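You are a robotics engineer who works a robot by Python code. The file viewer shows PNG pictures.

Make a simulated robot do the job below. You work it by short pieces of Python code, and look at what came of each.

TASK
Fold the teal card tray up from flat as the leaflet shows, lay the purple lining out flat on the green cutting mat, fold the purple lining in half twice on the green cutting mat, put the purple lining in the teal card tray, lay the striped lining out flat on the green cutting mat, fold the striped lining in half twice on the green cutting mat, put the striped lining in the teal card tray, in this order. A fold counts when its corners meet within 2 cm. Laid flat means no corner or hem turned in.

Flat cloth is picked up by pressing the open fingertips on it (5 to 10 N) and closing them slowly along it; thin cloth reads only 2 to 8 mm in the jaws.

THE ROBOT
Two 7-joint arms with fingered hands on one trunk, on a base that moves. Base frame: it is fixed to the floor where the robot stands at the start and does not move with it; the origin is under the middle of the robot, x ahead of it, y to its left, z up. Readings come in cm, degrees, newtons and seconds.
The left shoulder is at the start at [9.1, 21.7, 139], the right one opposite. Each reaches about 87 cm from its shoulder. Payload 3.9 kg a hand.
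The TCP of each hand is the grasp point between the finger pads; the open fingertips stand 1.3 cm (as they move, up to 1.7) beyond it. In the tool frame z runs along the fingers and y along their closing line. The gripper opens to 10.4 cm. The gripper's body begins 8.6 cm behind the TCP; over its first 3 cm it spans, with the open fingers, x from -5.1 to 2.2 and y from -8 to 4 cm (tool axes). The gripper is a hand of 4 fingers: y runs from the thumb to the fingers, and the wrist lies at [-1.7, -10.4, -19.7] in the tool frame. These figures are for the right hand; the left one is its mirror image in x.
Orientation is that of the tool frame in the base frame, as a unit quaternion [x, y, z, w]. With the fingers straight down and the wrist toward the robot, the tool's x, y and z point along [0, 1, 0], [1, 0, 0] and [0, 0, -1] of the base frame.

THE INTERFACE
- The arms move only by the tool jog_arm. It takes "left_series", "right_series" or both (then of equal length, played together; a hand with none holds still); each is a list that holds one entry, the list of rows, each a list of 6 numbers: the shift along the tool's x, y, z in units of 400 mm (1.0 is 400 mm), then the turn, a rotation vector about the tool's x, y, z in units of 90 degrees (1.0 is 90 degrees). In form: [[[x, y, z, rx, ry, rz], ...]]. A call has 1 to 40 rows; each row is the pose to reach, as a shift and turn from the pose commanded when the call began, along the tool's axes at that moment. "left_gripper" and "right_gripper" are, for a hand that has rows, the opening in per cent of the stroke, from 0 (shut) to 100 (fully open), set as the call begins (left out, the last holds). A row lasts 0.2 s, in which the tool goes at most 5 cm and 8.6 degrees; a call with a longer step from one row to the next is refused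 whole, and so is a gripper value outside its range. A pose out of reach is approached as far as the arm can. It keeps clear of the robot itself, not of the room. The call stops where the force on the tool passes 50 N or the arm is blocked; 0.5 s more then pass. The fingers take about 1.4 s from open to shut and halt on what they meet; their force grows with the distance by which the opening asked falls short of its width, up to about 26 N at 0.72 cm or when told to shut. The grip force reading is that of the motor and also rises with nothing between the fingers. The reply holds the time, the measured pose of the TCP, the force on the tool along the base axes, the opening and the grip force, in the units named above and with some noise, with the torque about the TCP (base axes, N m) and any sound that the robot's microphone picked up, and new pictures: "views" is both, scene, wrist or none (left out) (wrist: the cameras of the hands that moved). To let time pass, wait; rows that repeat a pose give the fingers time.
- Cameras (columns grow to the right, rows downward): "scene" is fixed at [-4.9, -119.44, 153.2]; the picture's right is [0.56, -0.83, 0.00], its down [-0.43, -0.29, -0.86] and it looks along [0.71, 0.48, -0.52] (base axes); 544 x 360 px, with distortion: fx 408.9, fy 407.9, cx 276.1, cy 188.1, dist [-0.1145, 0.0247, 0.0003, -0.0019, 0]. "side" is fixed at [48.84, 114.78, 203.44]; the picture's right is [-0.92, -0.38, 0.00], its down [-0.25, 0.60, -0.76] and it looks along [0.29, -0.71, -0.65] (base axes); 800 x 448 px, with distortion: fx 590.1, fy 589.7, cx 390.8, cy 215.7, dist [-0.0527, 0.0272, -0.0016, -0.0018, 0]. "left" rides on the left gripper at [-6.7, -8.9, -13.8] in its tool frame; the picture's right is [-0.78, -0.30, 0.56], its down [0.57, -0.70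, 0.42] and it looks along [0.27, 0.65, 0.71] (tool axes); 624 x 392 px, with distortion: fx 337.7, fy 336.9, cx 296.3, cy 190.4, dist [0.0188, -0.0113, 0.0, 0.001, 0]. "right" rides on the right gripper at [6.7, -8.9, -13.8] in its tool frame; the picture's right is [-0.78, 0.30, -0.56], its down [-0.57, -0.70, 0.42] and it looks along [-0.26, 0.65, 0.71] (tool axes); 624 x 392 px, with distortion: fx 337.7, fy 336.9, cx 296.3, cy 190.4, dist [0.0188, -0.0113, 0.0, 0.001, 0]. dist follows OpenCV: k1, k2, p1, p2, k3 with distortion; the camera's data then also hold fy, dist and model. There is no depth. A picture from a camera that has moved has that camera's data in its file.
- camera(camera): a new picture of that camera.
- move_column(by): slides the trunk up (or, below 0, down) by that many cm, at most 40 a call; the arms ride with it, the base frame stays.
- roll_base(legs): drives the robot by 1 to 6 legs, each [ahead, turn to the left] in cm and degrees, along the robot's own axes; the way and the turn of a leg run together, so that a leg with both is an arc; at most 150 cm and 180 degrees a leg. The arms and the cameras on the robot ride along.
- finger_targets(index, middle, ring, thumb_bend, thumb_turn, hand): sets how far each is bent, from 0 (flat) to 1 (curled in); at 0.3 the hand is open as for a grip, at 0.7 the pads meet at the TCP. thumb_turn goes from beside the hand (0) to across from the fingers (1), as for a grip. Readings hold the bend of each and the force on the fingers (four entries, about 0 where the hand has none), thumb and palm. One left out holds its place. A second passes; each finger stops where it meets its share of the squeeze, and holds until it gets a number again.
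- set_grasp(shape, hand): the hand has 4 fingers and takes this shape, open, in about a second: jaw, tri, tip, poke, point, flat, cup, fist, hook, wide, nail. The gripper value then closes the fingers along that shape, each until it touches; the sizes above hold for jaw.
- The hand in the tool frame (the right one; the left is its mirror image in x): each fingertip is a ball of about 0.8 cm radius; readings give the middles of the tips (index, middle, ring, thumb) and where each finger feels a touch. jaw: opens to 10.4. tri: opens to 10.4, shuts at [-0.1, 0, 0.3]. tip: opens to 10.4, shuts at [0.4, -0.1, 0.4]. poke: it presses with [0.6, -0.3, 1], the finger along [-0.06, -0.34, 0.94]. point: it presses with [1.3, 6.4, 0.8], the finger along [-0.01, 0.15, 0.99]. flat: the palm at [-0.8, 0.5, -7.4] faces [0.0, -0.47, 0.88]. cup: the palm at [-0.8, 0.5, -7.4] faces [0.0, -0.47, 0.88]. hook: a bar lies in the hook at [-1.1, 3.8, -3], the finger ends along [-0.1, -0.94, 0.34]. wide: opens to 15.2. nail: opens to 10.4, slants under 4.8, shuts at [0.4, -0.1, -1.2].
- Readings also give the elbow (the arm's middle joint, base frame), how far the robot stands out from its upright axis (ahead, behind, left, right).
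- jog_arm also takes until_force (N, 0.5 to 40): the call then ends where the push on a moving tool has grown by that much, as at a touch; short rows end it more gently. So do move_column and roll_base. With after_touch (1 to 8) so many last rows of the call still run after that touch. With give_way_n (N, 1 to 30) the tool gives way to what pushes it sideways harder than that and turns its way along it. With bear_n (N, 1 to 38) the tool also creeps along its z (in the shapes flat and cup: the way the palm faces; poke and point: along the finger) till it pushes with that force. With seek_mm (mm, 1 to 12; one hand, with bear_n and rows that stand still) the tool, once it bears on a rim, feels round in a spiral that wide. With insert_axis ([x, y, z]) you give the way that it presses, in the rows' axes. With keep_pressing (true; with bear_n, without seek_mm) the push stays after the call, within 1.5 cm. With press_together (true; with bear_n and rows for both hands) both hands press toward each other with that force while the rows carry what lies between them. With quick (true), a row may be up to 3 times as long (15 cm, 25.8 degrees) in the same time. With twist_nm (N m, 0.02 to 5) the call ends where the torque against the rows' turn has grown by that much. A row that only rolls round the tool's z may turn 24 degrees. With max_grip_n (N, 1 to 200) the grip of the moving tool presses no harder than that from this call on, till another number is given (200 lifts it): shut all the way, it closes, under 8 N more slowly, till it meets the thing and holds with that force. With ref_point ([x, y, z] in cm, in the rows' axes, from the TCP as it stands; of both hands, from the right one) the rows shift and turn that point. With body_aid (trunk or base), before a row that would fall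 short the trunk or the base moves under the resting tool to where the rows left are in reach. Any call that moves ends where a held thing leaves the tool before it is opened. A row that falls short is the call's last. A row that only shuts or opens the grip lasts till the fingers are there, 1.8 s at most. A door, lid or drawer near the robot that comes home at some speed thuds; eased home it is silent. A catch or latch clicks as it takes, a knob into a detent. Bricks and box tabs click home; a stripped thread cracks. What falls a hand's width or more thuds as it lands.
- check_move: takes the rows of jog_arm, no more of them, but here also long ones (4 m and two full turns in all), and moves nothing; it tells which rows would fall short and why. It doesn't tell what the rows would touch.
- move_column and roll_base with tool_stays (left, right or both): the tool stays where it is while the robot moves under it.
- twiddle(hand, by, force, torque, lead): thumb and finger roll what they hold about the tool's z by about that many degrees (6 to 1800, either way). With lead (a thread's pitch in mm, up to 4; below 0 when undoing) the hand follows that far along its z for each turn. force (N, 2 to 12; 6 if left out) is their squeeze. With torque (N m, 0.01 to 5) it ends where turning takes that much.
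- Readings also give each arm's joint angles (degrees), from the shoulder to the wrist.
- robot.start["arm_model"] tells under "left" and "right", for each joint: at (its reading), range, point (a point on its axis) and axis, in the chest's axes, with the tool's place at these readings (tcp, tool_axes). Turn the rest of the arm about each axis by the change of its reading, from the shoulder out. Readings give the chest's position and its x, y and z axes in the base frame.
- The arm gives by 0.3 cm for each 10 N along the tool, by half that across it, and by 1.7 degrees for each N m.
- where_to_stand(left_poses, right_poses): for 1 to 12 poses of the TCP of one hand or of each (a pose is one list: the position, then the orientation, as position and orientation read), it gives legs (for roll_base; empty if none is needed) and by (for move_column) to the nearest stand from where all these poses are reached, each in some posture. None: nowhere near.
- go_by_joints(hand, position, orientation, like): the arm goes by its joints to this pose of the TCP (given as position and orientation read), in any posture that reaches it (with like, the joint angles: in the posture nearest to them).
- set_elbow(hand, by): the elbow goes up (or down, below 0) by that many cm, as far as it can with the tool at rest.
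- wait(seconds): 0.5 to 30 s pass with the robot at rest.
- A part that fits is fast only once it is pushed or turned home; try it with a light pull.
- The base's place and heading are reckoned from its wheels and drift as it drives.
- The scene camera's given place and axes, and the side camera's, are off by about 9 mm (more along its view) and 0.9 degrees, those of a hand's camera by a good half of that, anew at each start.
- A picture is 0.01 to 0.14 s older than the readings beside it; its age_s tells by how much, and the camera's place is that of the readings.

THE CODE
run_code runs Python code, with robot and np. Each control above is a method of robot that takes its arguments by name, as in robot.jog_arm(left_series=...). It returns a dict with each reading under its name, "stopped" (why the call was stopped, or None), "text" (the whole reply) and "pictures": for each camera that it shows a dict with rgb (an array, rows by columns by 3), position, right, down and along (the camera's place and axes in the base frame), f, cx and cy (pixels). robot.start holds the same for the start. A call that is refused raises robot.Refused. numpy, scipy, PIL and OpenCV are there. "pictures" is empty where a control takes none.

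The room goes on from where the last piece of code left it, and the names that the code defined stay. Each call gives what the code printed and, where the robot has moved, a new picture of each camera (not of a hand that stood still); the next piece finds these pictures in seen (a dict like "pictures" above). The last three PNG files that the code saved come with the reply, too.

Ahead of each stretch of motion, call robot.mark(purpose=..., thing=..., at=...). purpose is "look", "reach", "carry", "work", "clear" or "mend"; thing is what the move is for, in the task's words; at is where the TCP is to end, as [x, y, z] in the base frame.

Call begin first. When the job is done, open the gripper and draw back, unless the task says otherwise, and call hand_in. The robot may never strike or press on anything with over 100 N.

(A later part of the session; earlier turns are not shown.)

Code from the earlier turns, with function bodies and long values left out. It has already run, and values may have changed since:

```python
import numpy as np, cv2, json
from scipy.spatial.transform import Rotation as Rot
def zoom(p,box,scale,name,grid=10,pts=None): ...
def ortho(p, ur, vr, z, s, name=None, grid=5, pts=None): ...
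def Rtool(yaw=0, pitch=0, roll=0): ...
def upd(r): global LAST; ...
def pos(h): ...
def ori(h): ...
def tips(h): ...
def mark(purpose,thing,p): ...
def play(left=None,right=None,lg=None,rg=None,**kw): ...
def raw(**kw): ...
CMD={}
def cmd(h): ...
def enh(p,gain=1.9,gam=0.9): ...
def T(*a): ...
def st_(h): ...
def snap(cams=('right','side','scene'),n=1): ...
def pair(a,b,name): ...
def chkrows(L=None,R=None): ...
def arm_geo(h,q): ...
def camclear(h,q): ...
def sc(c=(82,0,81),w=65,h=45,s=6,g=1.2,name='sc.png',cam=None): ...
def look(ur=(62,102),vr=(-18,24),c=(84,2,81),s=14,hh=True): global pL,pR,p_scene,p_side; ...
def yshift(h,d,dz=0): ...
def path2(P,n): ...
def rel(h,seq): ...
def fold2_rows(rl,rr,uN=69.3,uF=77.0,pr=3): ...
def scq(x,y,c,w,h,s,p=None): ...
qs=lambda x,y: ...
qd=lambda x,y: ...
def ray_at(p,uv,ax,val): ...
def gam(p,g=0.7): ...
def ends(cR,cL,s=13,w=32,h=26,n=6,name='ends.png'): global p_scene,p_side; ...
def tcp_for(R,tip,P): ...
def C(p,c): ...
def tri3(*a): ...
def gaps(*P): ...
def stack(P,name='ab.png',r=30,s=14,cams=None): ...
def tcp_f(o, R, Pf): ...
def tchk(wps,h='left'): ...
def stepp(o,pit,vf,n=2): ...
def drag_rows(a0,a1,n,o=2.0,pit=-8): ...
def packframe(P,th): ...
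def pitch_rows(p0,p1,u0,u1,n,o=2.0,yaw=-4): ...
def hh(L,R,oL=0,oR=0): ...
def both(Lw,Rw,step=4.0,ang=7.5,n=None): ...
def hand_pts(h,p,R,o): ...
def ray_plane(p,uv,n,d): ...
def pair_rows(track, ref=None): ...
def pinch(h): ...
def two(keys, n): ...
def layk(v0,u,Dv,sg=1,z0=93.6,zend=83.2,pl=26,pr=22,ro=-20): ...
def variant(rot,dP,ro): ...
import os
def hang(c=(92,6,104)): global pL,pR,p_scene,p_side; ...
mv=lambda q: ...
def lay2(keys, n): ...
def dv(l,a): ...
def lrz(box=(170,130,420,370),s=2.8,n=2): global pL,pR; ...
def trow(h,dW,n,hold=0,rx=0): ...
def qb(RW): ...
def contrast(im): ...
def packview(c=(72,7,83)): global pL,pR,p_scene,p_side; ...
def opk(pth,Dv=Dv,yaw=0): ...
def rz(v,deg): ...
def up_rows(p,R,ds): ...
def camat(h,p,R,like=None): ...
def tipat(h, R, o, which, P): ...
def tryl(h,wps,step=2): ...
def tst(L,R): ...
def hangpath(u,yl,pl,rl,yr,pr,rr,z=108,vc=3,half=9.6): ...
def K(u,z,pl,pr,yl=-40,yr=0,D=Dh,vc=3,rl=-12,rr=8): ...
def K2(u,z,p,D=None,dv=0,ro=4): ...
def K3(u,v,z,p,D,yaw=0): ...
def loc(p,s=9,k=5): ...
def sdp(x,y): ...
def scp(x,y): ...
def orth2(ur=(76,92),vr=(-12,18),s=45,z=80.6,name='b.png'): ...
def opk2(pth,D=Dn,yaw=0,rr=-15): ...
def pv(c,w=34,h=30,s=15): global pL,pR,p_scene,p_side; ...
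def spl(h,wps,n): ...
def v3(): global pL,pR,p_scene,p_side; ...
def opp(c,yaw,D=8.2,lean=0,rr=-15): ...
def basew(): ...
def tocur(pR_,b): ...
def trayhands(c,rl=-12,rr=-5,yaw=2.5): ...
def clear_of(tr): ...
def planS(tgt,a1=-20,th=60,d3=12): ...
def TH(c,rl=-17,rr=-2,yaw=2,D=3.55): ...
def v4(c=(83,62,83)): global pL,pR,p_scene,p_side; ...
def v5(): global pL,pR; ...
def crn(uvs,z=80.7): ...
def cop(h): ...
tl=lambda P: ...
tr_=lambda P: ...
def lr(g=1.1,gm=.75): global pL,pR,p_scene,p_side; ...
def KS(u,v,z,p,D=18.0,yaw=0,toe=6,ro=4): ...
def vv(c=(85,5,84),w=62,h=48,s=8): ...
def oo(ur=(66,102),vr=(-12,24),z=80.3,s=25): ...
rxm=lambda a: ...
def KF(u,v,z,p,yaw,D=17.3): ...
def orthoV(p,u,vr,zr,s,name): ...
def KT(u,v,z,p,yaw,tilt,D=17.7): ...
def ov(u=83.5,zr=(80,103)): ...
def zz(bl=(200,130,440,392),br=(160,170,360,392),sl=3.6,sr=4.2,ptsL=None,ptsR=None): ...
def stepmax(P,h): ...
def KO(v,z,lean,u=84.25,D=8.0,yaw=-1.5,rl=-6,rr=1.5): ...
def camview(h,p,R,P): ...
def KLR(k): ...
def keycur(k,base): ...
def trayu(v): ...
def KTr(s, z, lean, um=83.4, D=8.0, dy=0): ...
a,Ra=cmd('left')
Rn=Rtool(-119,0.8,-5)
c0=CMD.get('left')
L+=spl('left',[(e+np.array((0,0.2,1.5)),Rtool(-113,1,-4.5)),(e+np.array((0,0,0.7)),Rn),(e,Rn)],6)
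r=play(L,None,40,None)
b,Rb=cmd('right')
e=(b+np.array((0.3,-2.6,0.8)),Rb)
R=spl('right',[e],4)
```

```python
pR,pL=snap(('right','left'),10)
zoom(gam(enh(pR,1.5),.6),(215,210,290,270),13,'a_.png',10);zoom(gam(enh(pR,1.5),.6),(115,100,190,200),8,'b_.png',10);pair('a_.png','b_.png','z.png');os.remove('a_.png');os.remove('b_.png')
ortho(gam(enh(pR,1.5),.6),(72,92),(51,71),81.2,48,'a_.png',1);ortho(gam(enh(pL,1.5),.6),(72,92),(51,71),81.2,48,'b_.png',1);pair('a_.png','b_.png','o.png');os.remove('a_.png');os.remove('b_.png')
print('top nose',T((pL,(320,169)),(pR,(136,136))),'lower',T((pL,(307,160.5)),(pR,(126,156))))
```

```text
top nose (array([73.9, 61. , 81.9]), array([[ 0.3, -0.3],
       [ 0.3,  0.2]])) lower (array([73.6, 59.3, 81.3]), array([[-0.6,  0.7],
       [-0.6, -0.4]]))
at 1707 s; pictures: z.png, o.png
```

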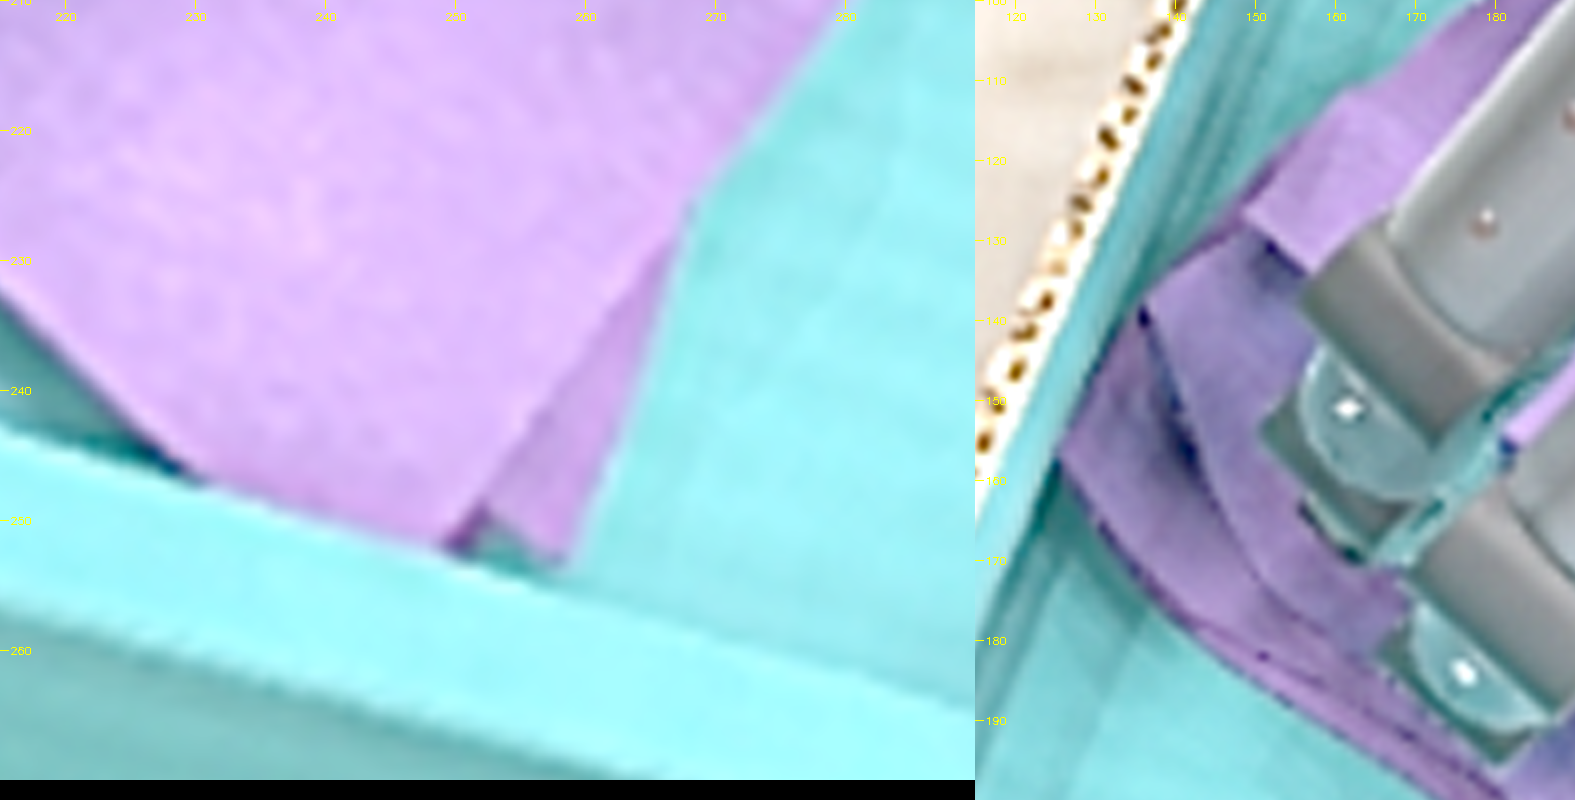

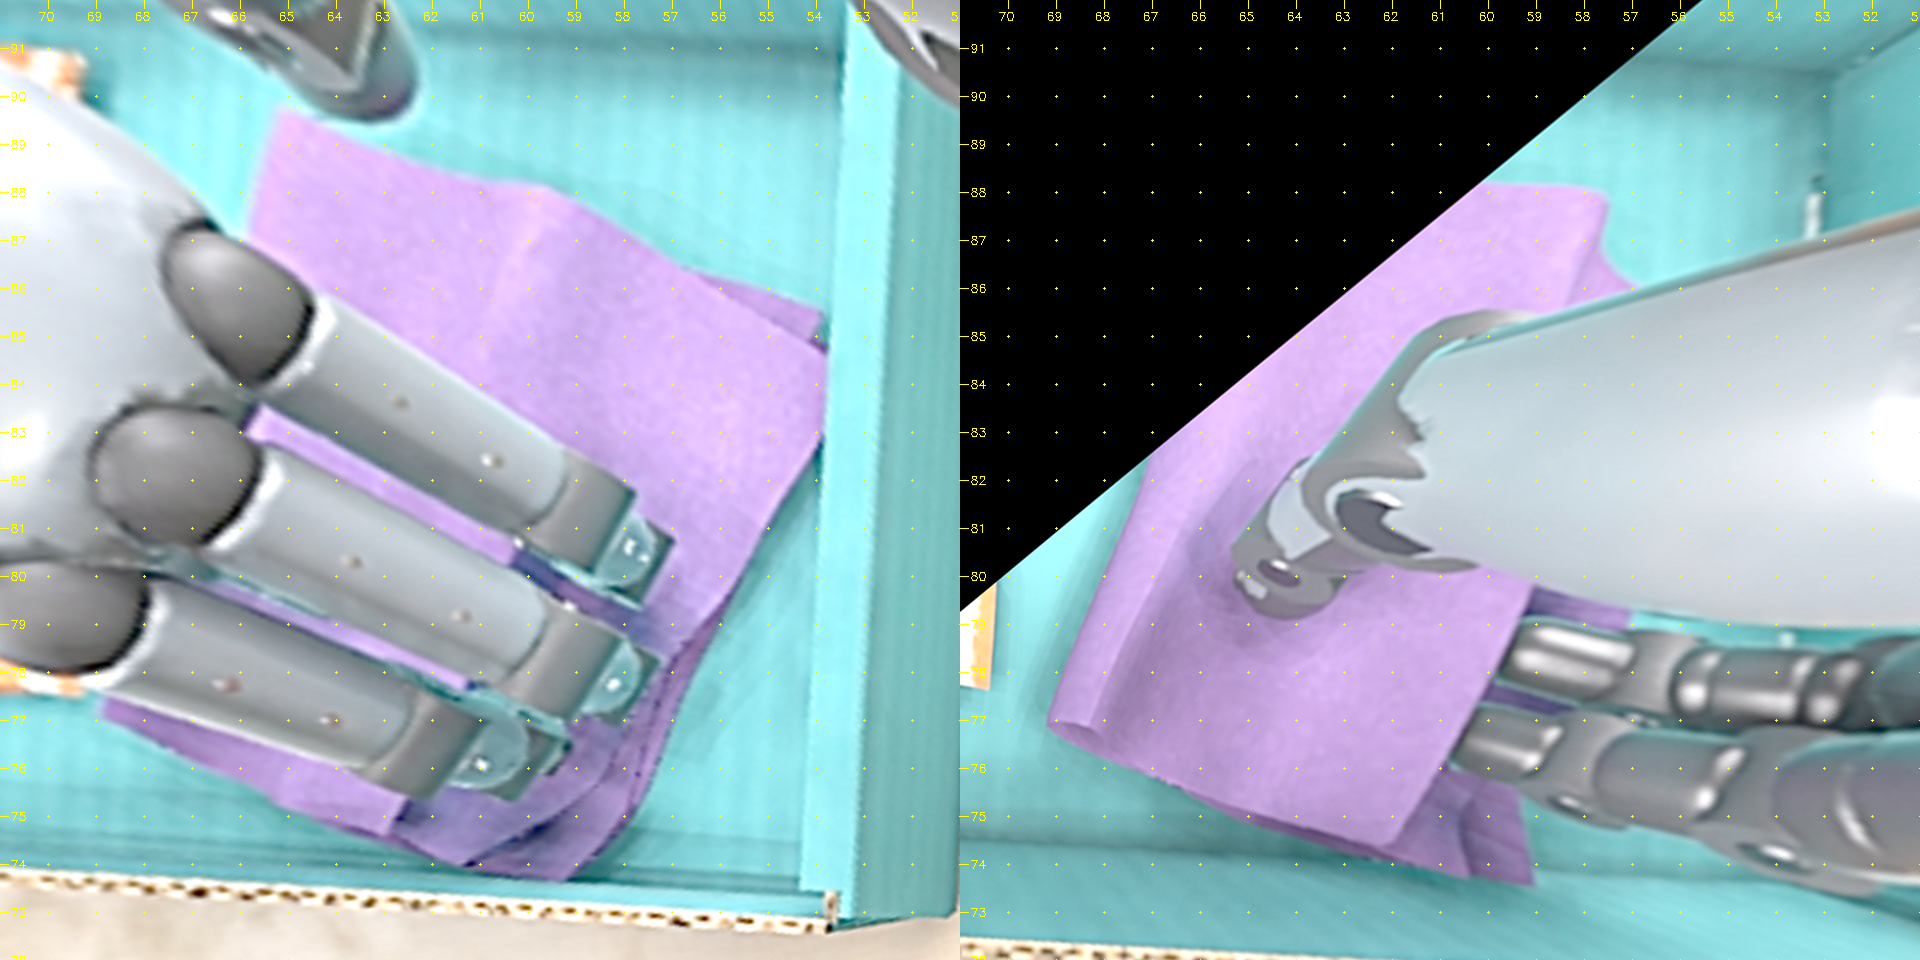

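```python
r=upd(robot.finger_targets(index=0.45,middle=0.49,ring=0.55,hand='left'));CMD['left']=None
st_('left');print(cop('left'));print(np.round(tips('left'),2))
lr()
def op(z=81.2):
    ortho(gam(enh(pR,1.5),.6),(72,92),(51,71),z,48,'a_.png',1);ortho(gam(enh(pL,1.5),.6),(72,92),(51,71),z,48,'b_.png',1);pair('a_.png','b_.png','o.png');os.remove('a_.png');os.remove('b_.png')
op()
```

```text
left 1707.8 None p [78.86 62.34 81.74] F [0.7 0.5 5.7] open 4.95 grip 0.0 ff [0.1, 0.1, 0.1, 0.0, 0.0, 0.0] bend [0.45, 0.52, 0.55, 0.58, 1.0]
(array([0.7, 0.5, 5.7]), array([-0.1, -1.3]))
[[75.96 59.37 81.5 ]
 [78.24 59.02 81.42]
 [80.33 58.44 81.6 ]
 [80.01 64.43 81.42]]
at 1708 s; pictures: scene, left, side, lr.png, o.png
```

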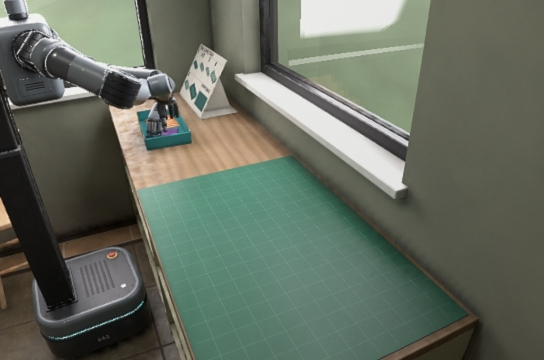

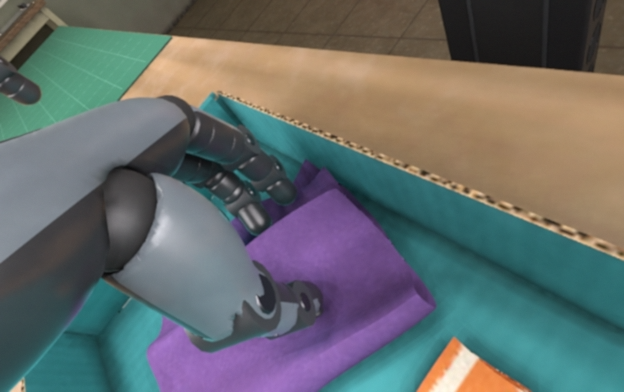

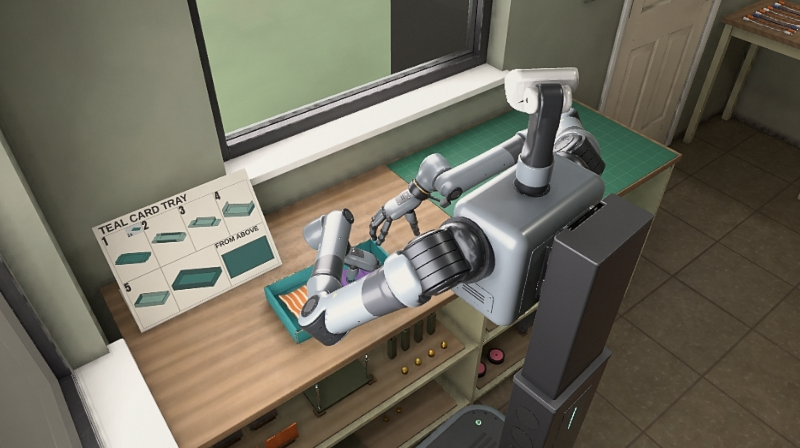

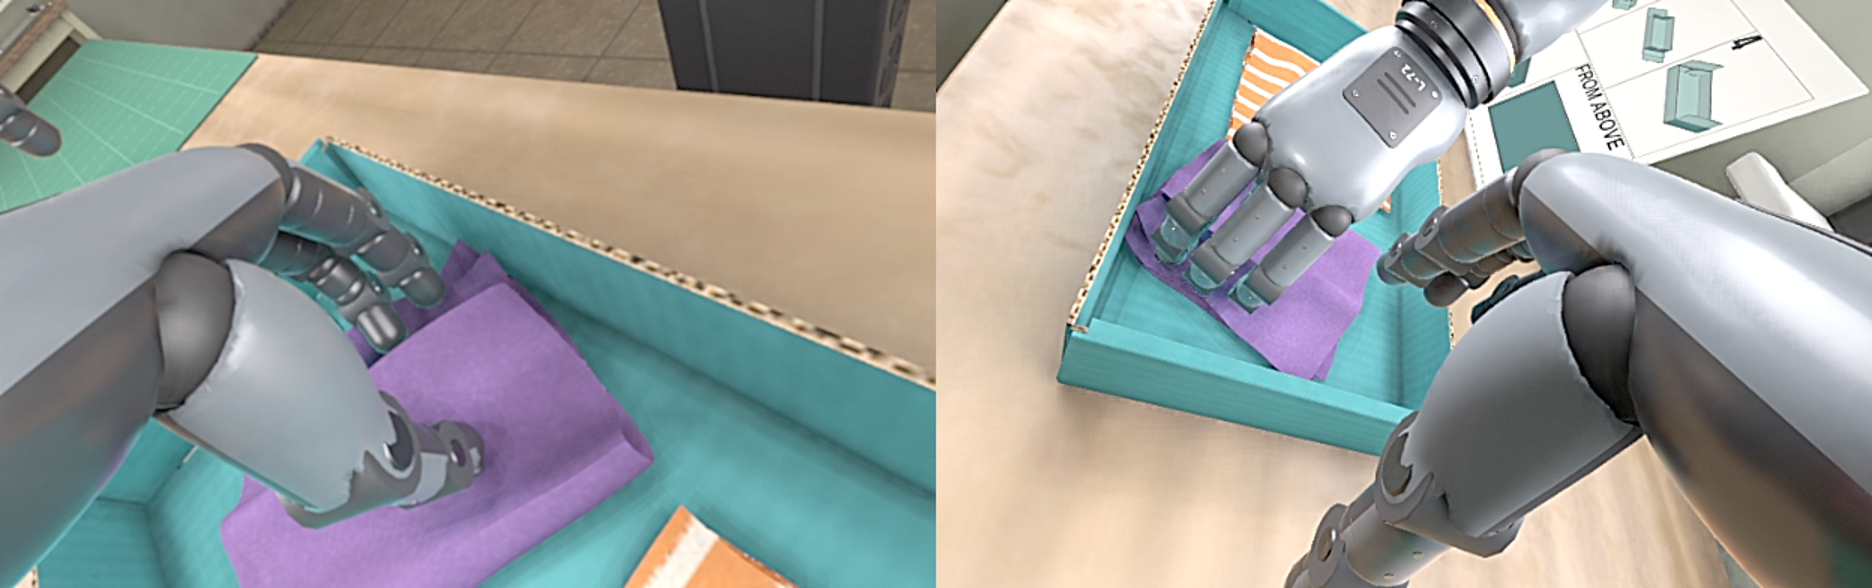

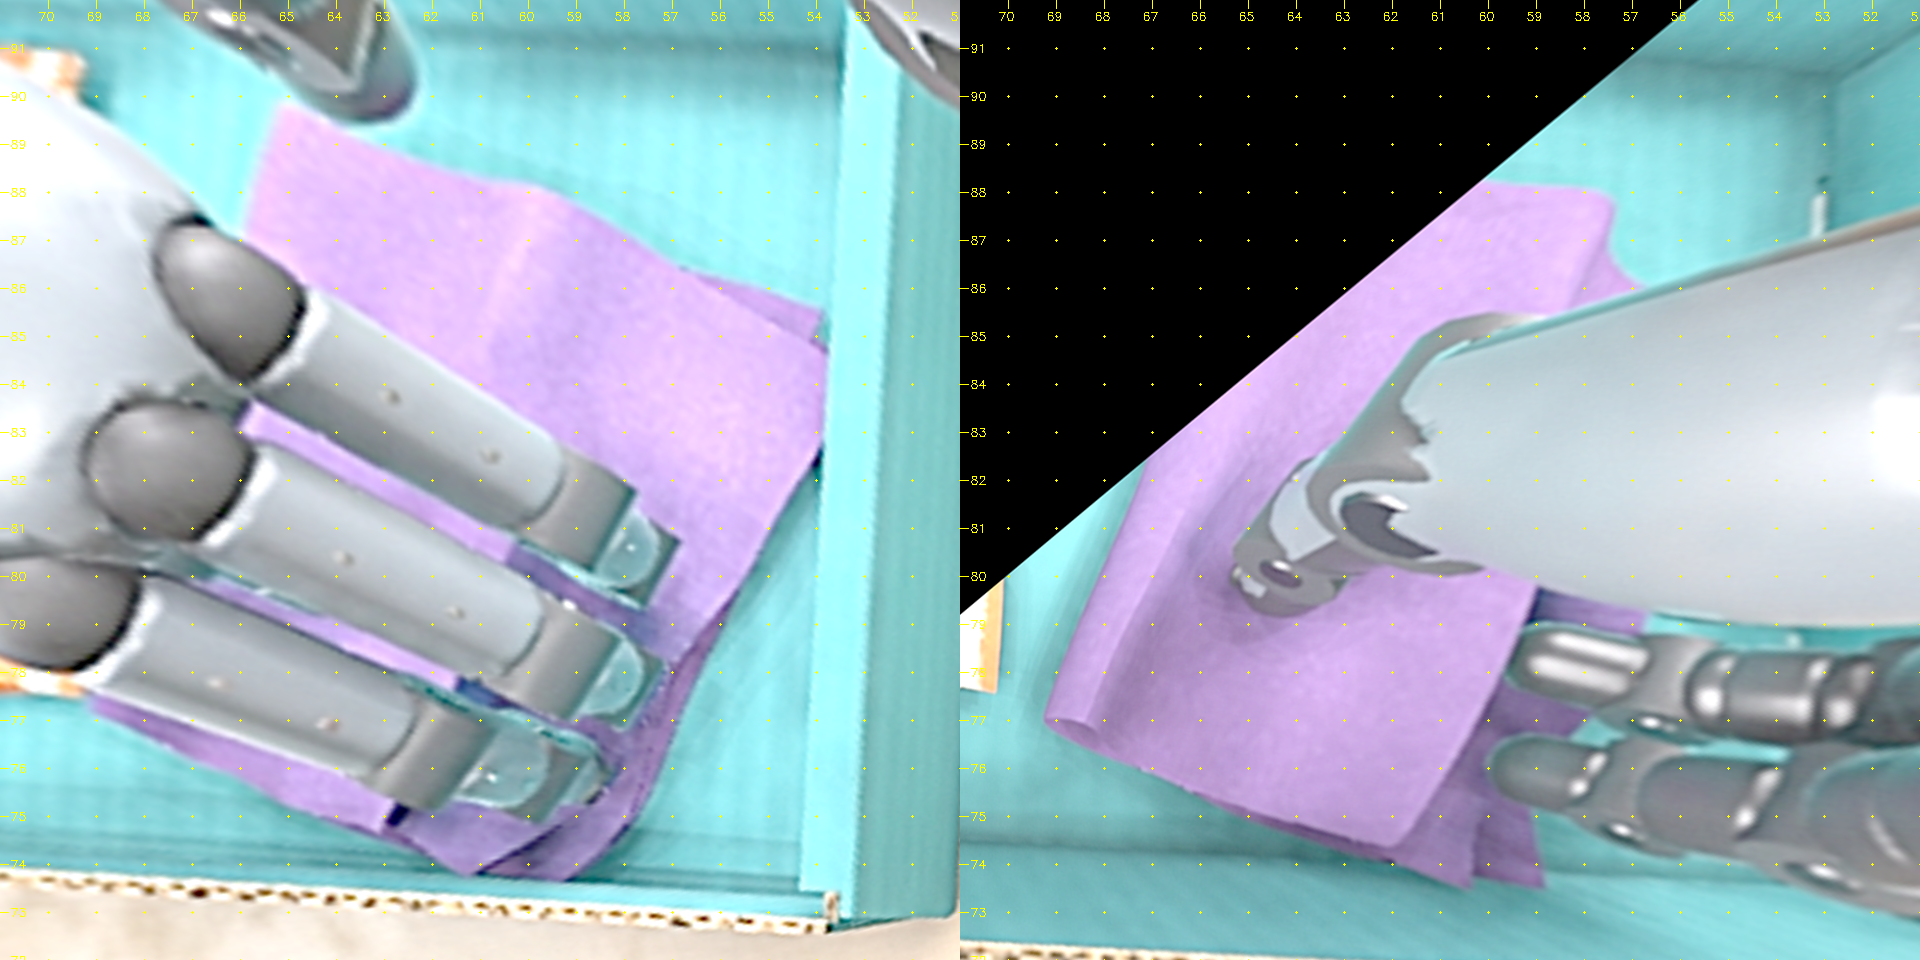

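```python
a,Ra=cmd('left');pv_=np.array((73.8,60.8,0));L=[]
for k,(th,ro) in enumerate([(0,-3),(0.8,-4.5),(2.6,-4.5),(4.6,-4.5),(6,-4.5),(6,-4.5)]):
    Rz=Rot.from_euler('z',th,degrees=True);d=a-pv_;p=pv_+Rz.apply(d)+np.array((0.03*th,0,0.06))
    L.append((p,Rz*Ra*Rot.from_euler('y',ro,degrees=True)))
print(np.round(L[-1][0],2),np.round(L[-1][1].apply((3.2,3,0.1))-Ra.apply((3.2,3,0.1)),2));assert chkrows(L,None)
play(L,None,bear_n=6);CMD['left']=None
st_('left');print(cop('left'));print(np.round(tips('left'),2))
lr();op()
```

```text
[78.83 62.86 81.63] [ 0.39  0.17 -0.25]
  > stops so far: 3, the hardest at 80 N
left 1709.4 None p [78.76 62.65 81.89] F [-1.4 -1.4  7. ] open 4.97 grip 0.0 ff [0.1, 0.0, 0.0, 0.0, 0.0, 0.0] bend [0.45, 0.49, 0.55, 0.57, 1.0]
(array([-1.4, -1.4,  7. ]), array([-0.2, -3.6]))
[[76.17 59.41 81.77]
 [78.29 59.07 81.39]
 [80.54 58.82 81.4 ]
 [79.67 64.85 81.55]]
at 1709 s; pictures: scene, left, side, lr.png, o.png
```

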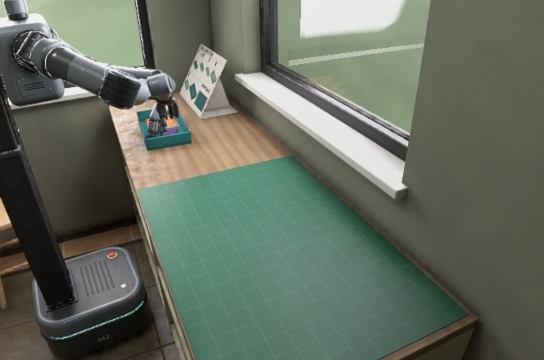

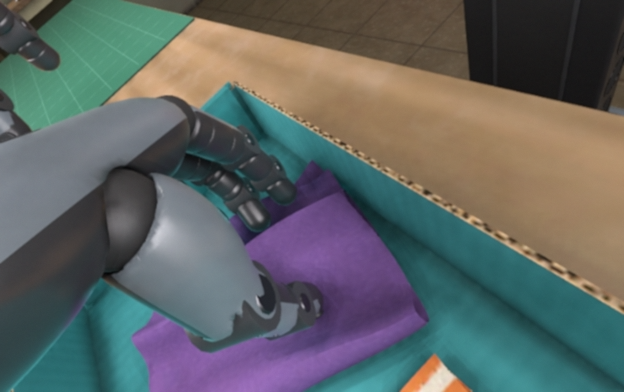

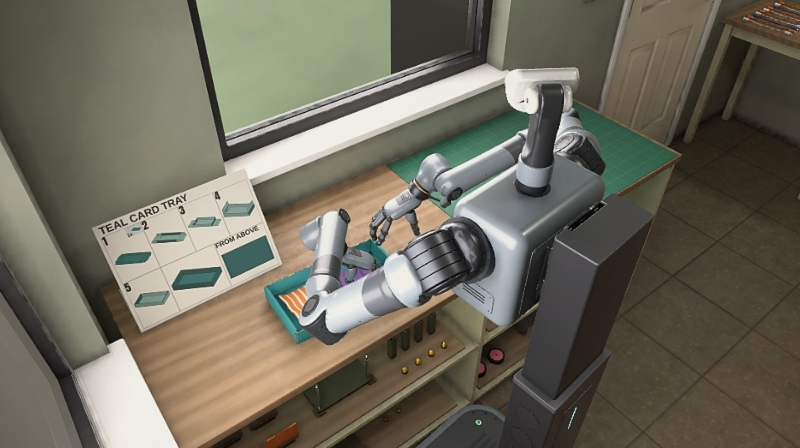

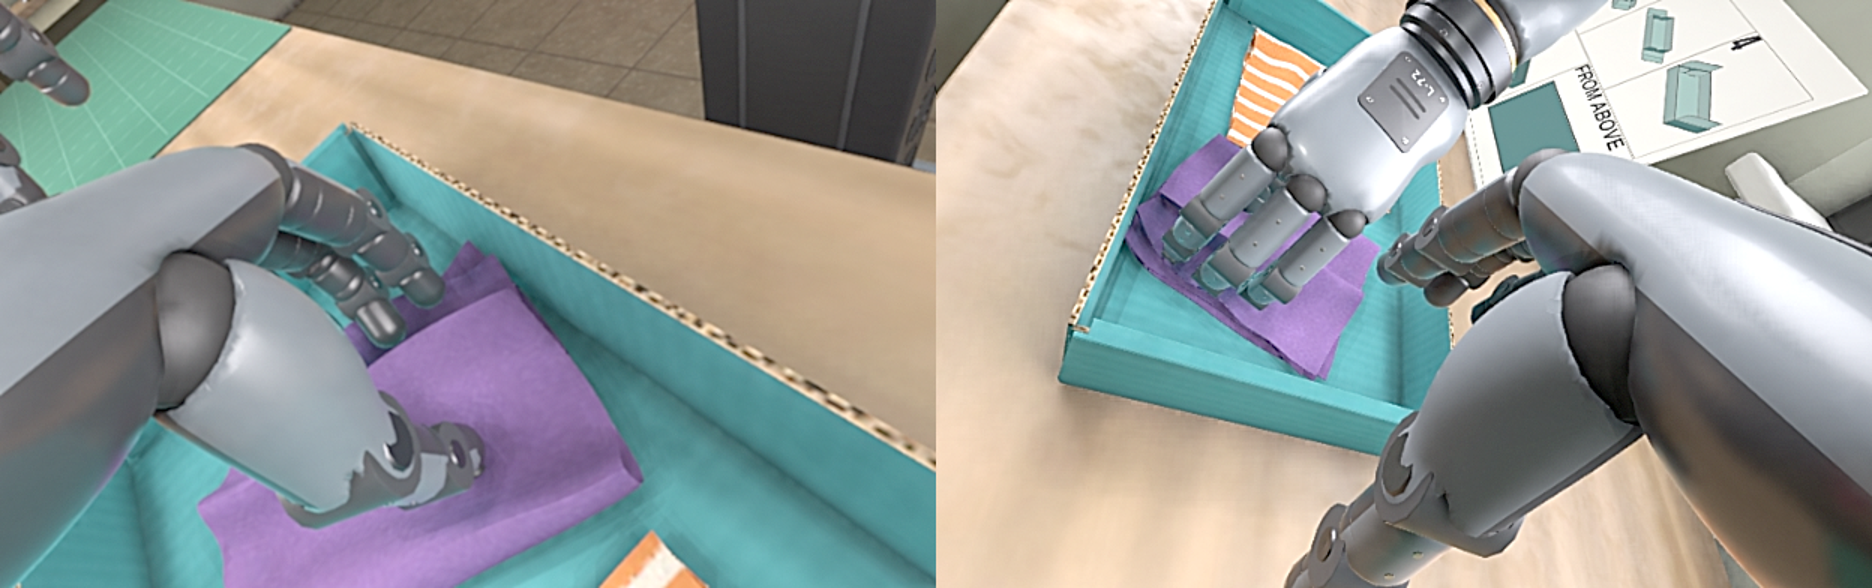

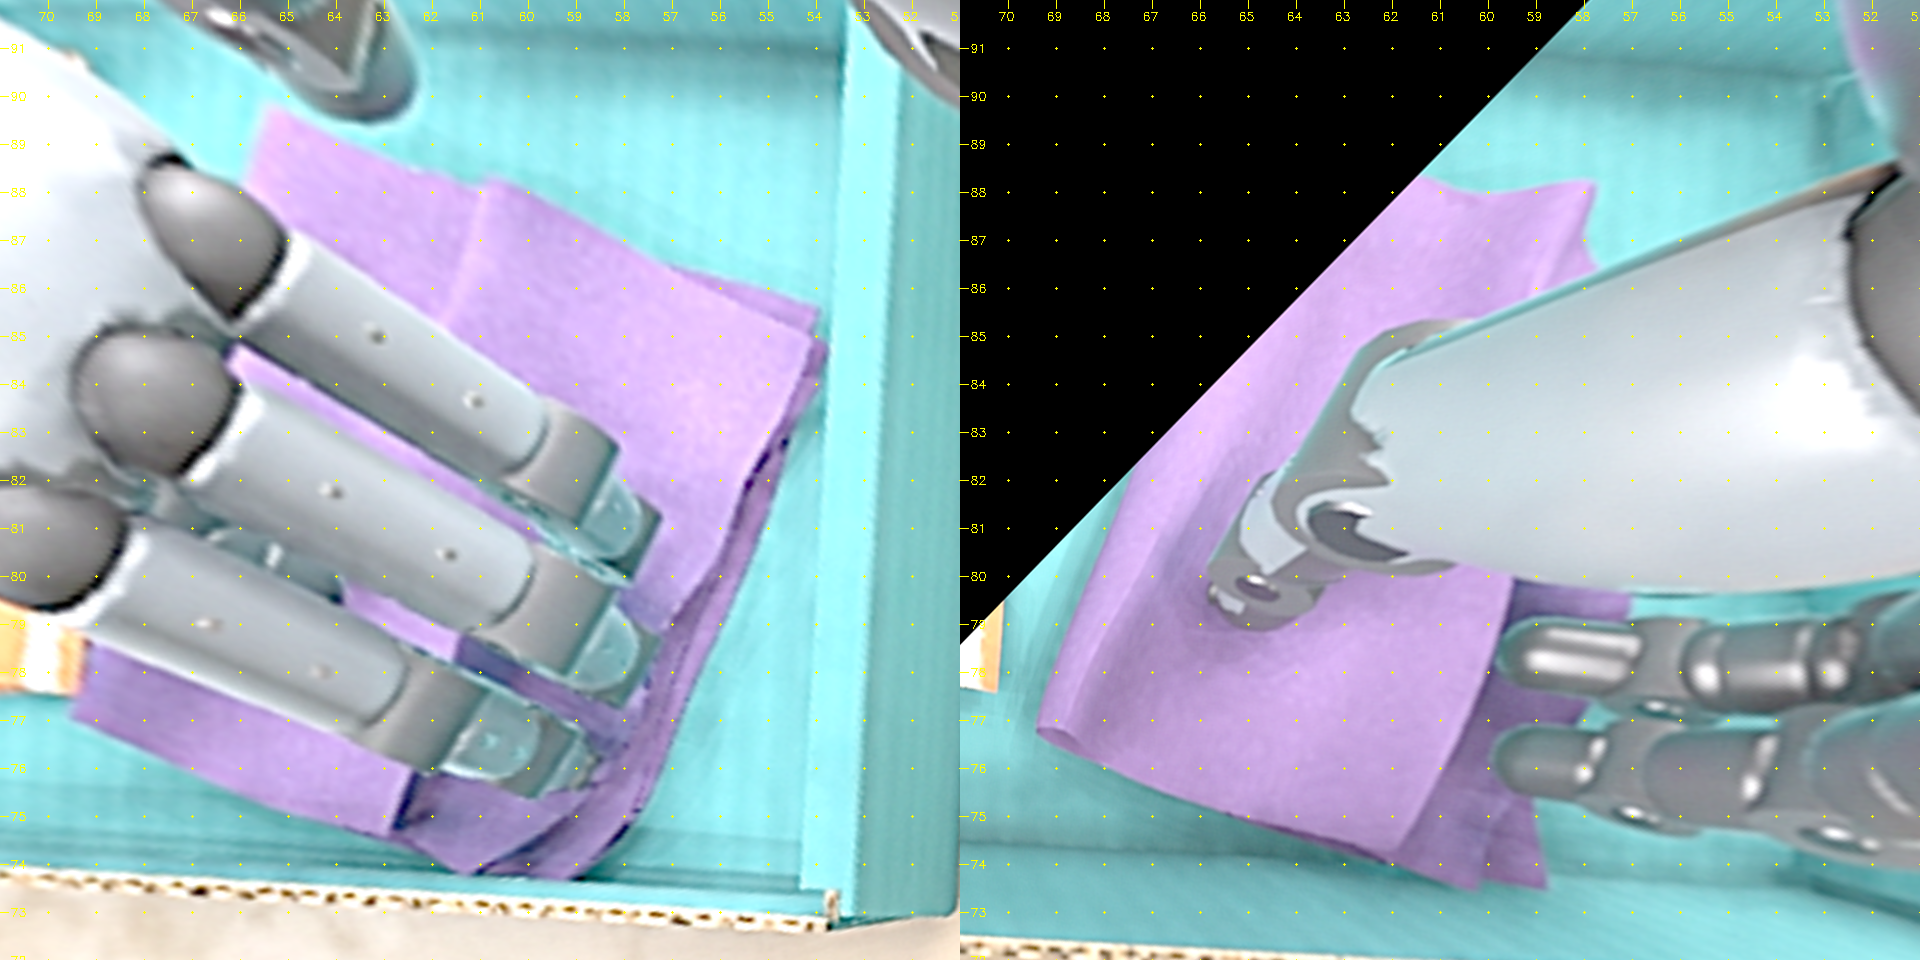

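```python
a,Ra=cmd('left')
L=[(a+np.array((0,0,z)),Ra) for z in (0.4,1.2,2.4,3.8,5.0)]
mark('clear','purple lining',L[-1][0]);assert chkrows(L,None)
r=play(L,None)
if r['stopped']: CMD['left']=None
st_('left');print(np.round(tips('left'),2))
lr();op()
```

```text
> stops so far: 3, the hardest at 80 N
  > stopped in row 4 (left hand): the held thing left the tool; the commanded pose is now the measured one
left 1710.4 stopped in row 4 (left hand): the held thing left the tool; the commanded pose is now the measured one p [78.85 62.78 82.47] F [ 0.1 -0.2  0.9] open 5.03 grip 0.1 ff [0.0, 0.0, 0.0, 0.1, 0.1, 0.0] bend [0.45, 0.49, 0.55, 0.57, 1.0]
[[76.26 59.53 82.32]
 [78.39 59.2  81.94]
 [80.65 59.05 81.98]
 [79.83 65.08 82.15]]
at 1710 s; pictures: scene, left, side, lr.png, o.png
```

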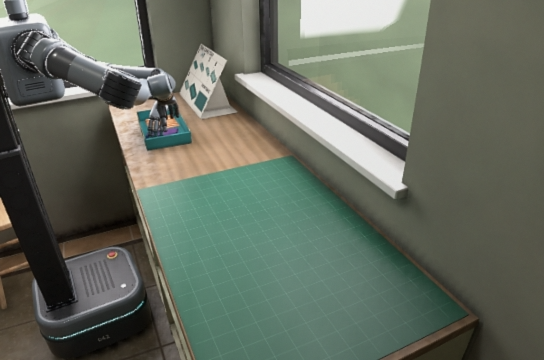

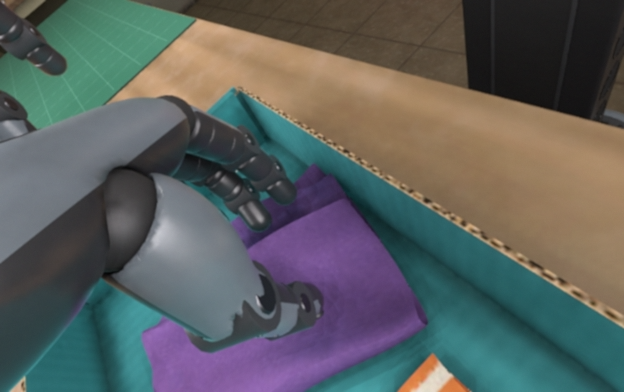

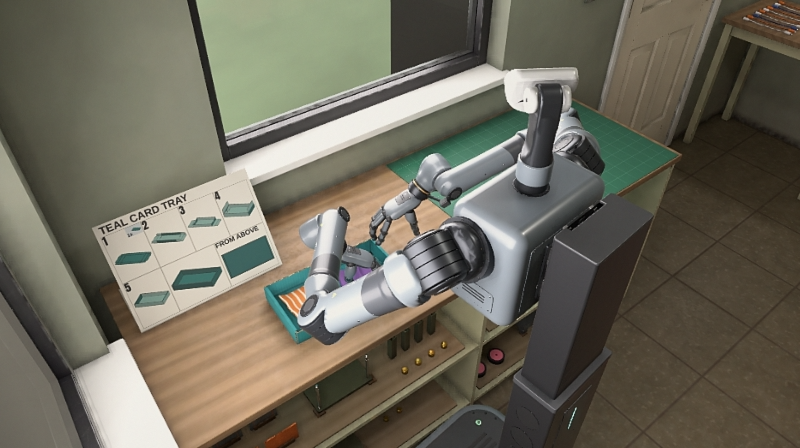

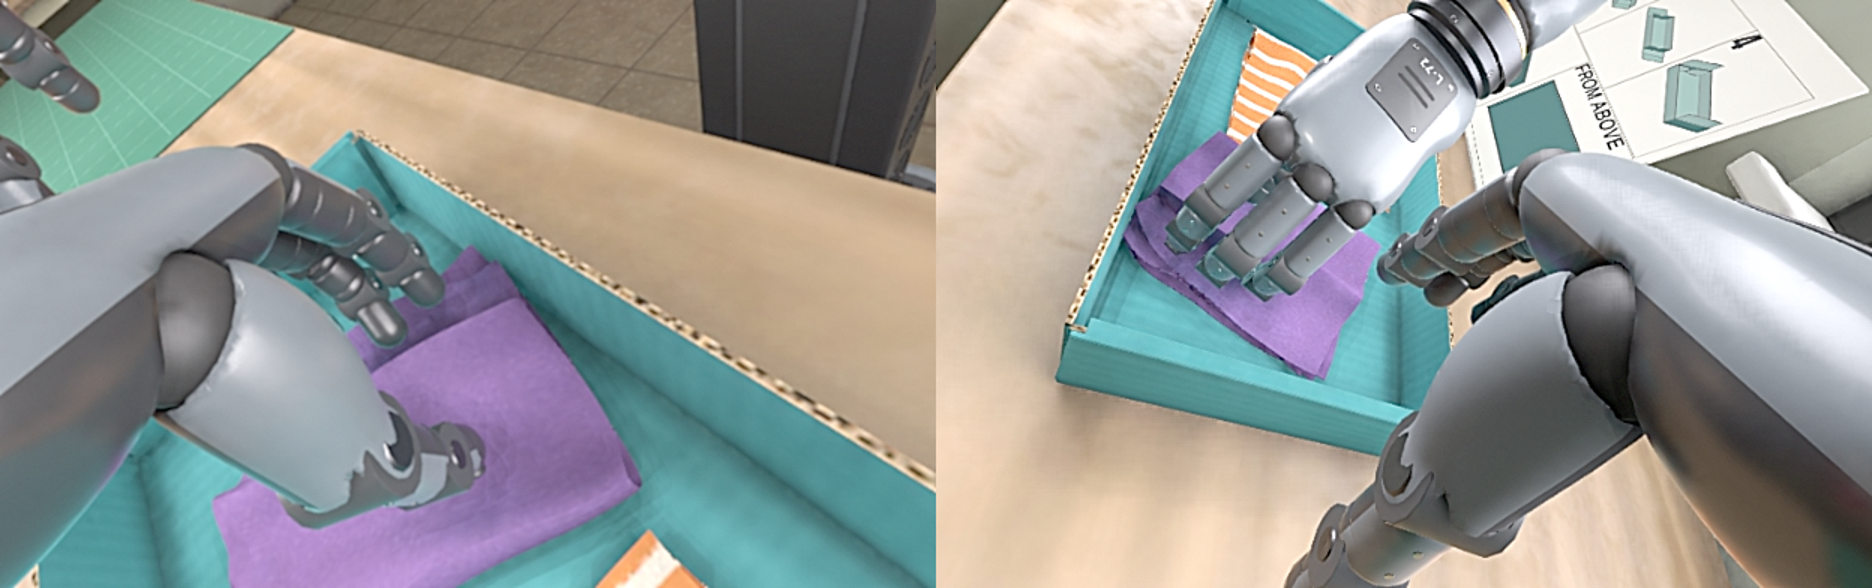

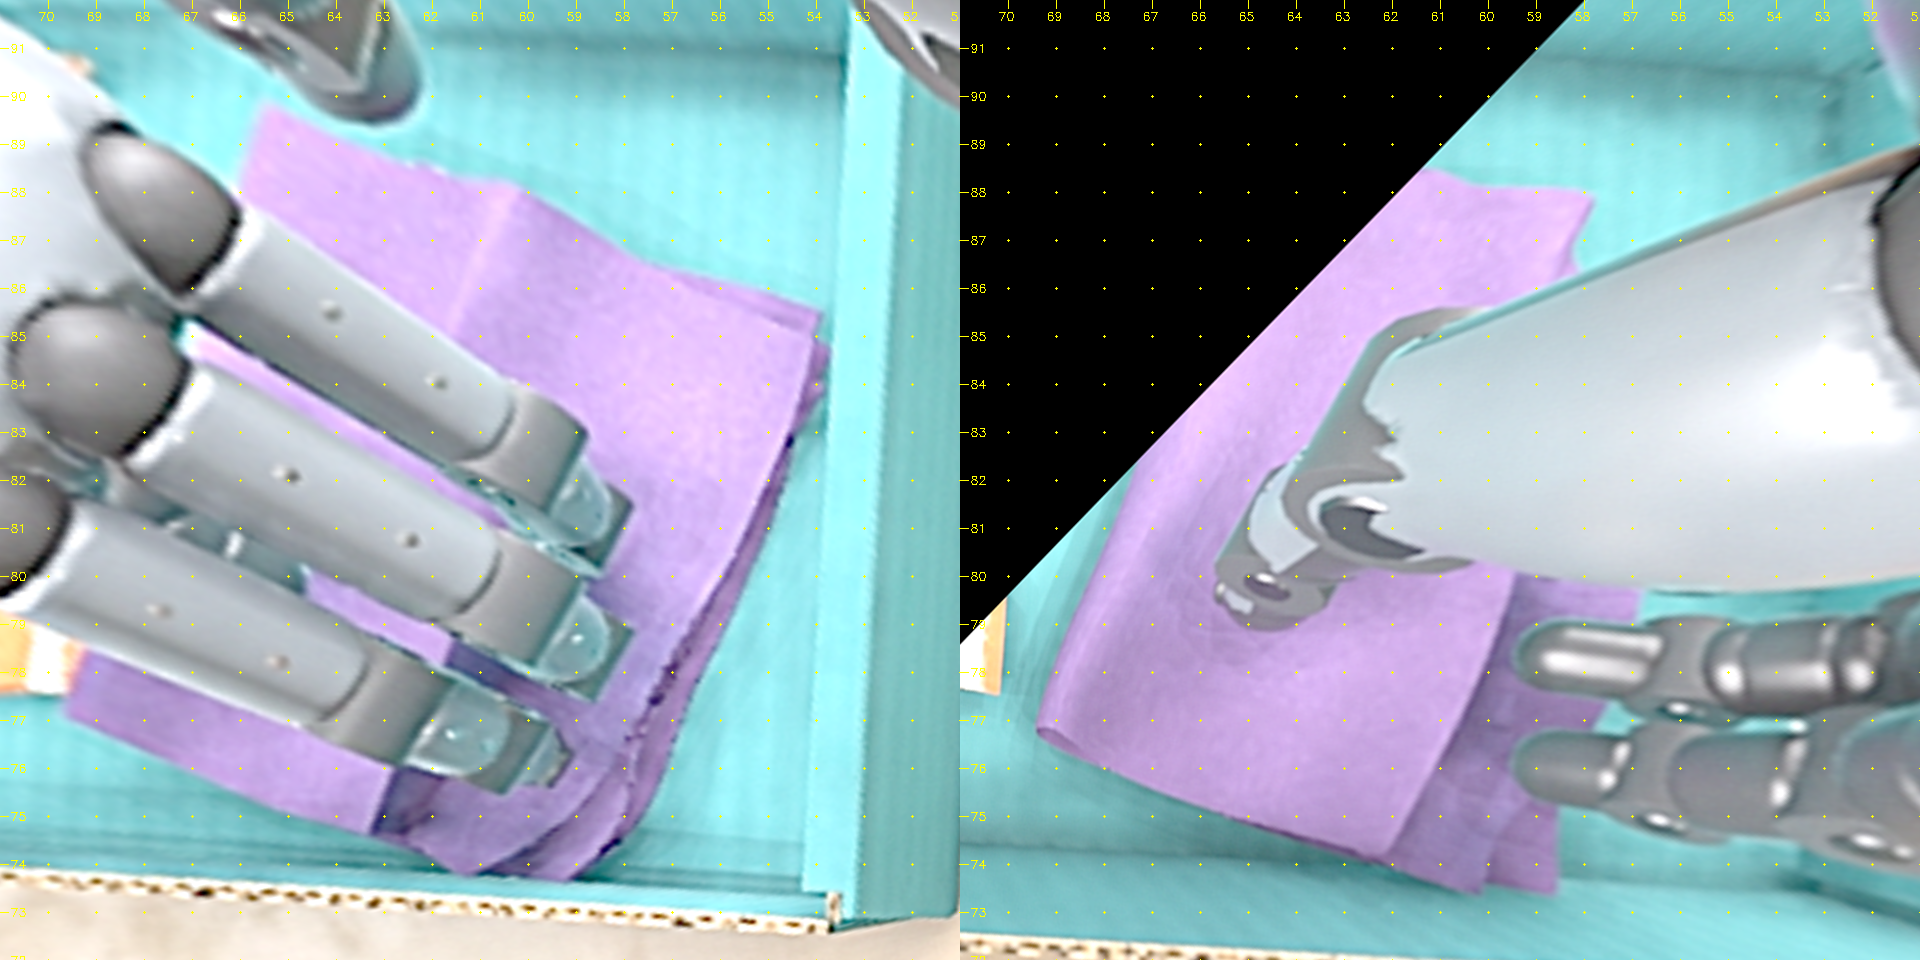

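```python
e=(np.array((89.5,70,92.5)),Rtool(-95,2,-6))
print(camview('left',*e,(85,54,80.7)),camview('left',*e,(74,60,81.7))[1],camview('left',*e,(78,70,80.7))[1])
a,Ra=cmd('left')
L=spl('left',[(a+np.array((0,0.1,3.0)),Ra),((81.5,65.5,89.5),Rtool(-107,1.5,-8)),e],12)
print(min(hh(L,[cmd('right')]*len(L),5,10.4)));assert chkrows(L,None) and min(hh(L,[cmd('right')]*len(L),5,10.4))[0]>0.8
mark('clear','purple lining',e[0])
r=play(L,None)
if r['stopped']: CMD['left']=None
st_('left');lr();op(81.0)
```

```text
(array([ 85.1,  79.8, 106.6]), array([329., 158.]), 36.6, 45) [454. 117.] [503. 227.]
(0.8, 23, 2)
Traceback (most recent call last):
  File "code720", line 6, in <module>
    print(min(hh(L,[cmd('right')]*len(L),5,10.4)));assert chkrows(L,None) and min(hh(L,[cmd('right')]*len(L),5,10.4))[0]>0.8
                                                          ^^^^^^^^^^^^^^^^^^^^^^^^^^^^^^^^^^^^^^^^^^^^^^^^^^^^^^^^^^^^^^^^^^
AssertionError
at 1710 s; pictures: scene, side
```

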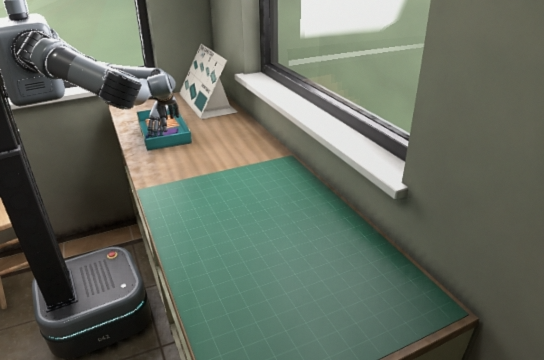

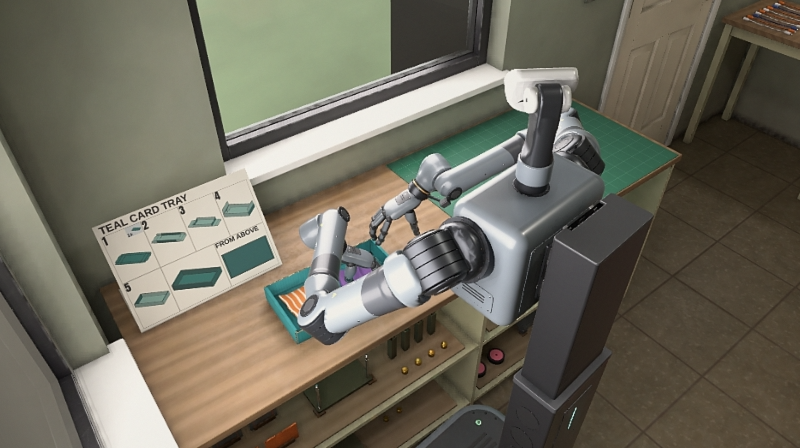

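```python
st_('left'); st_('right')
e=(np.array((89.0,70,92.5)),Rtool(-95,2,-6))
a,Ra=cmd('left')
L=spl('left',[(a+np.array((0,0.15,1.5)),Ra),(a+np.array((0,1.8,3.8)),Ra),((81.5,67.3,89.5),Rtool(-107,1.5,-8)),e],13)
c=hh(L,[cmd('right')]*len(L),5,10.4);print(c,stepmax(L,'left'))
assert chkrows(L,None) and min(c)[0]>=1.0
mark('clear','purple lining',e[0])
r=play(L,None)
if r['stopped']: CMD['left']=None
st_('left');lr();op(81.0)
```

```text
left 1710.4 stopped in row 4 (left hand): the held thing left the tool; the commanded pose is now the measured one p [78.85 62.78 82.47] F [ 0.1 -0.2  0.9] open 5.03 grip 0.1 ff [0.0, 0.0, 0.0, 0.1, 0.1, 0.0] bend [0.45, 0.49, 0.55, 0.57, 1.0]
right 1710.4 stopped in row 4 (left hand): the held thing left the tool; the commanded pose is now the measured one p [82.21 48.97 91.69] F [-0.5 -0.2 -0.8] open 10.25 grip 0.0 ff [0.1, 0.0, 0.1, 0.1, 0.0, 0.0] bend [0.33, 0.3, 0.3, 0.3, 0.98]
[(1.2, 23, 0), (1.2, 23, 1), (1.8, 23, 2), (2.4, 23, 3), (3.1, 22, 3), (3.8, 19, 1), (4.4, 19, 2), (5.2, 19, 3), (6.0, 11, 3), (6.7, 3, 3), (7.3, 3, 3), (7.9, 3, 3), (8.4, 3, 3)] (np.float64(1.7621934778131882), np.float64(2.3356123084686105))
  > stops so far: 3, the hardest at 80 N
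left 1713.5 None p [89.02 70.04 92.48] F [-0.5  0.5 -0.4] open 5.03 grip 0.0 ff [0.0, 0.1, 0.0, 0.0, 0.0, 0.0] bend [0.45, 0.49, 0.55, 0.57, 1.0]
at 1713 s; pictures: scene, left, side, lr.png, o.png
```

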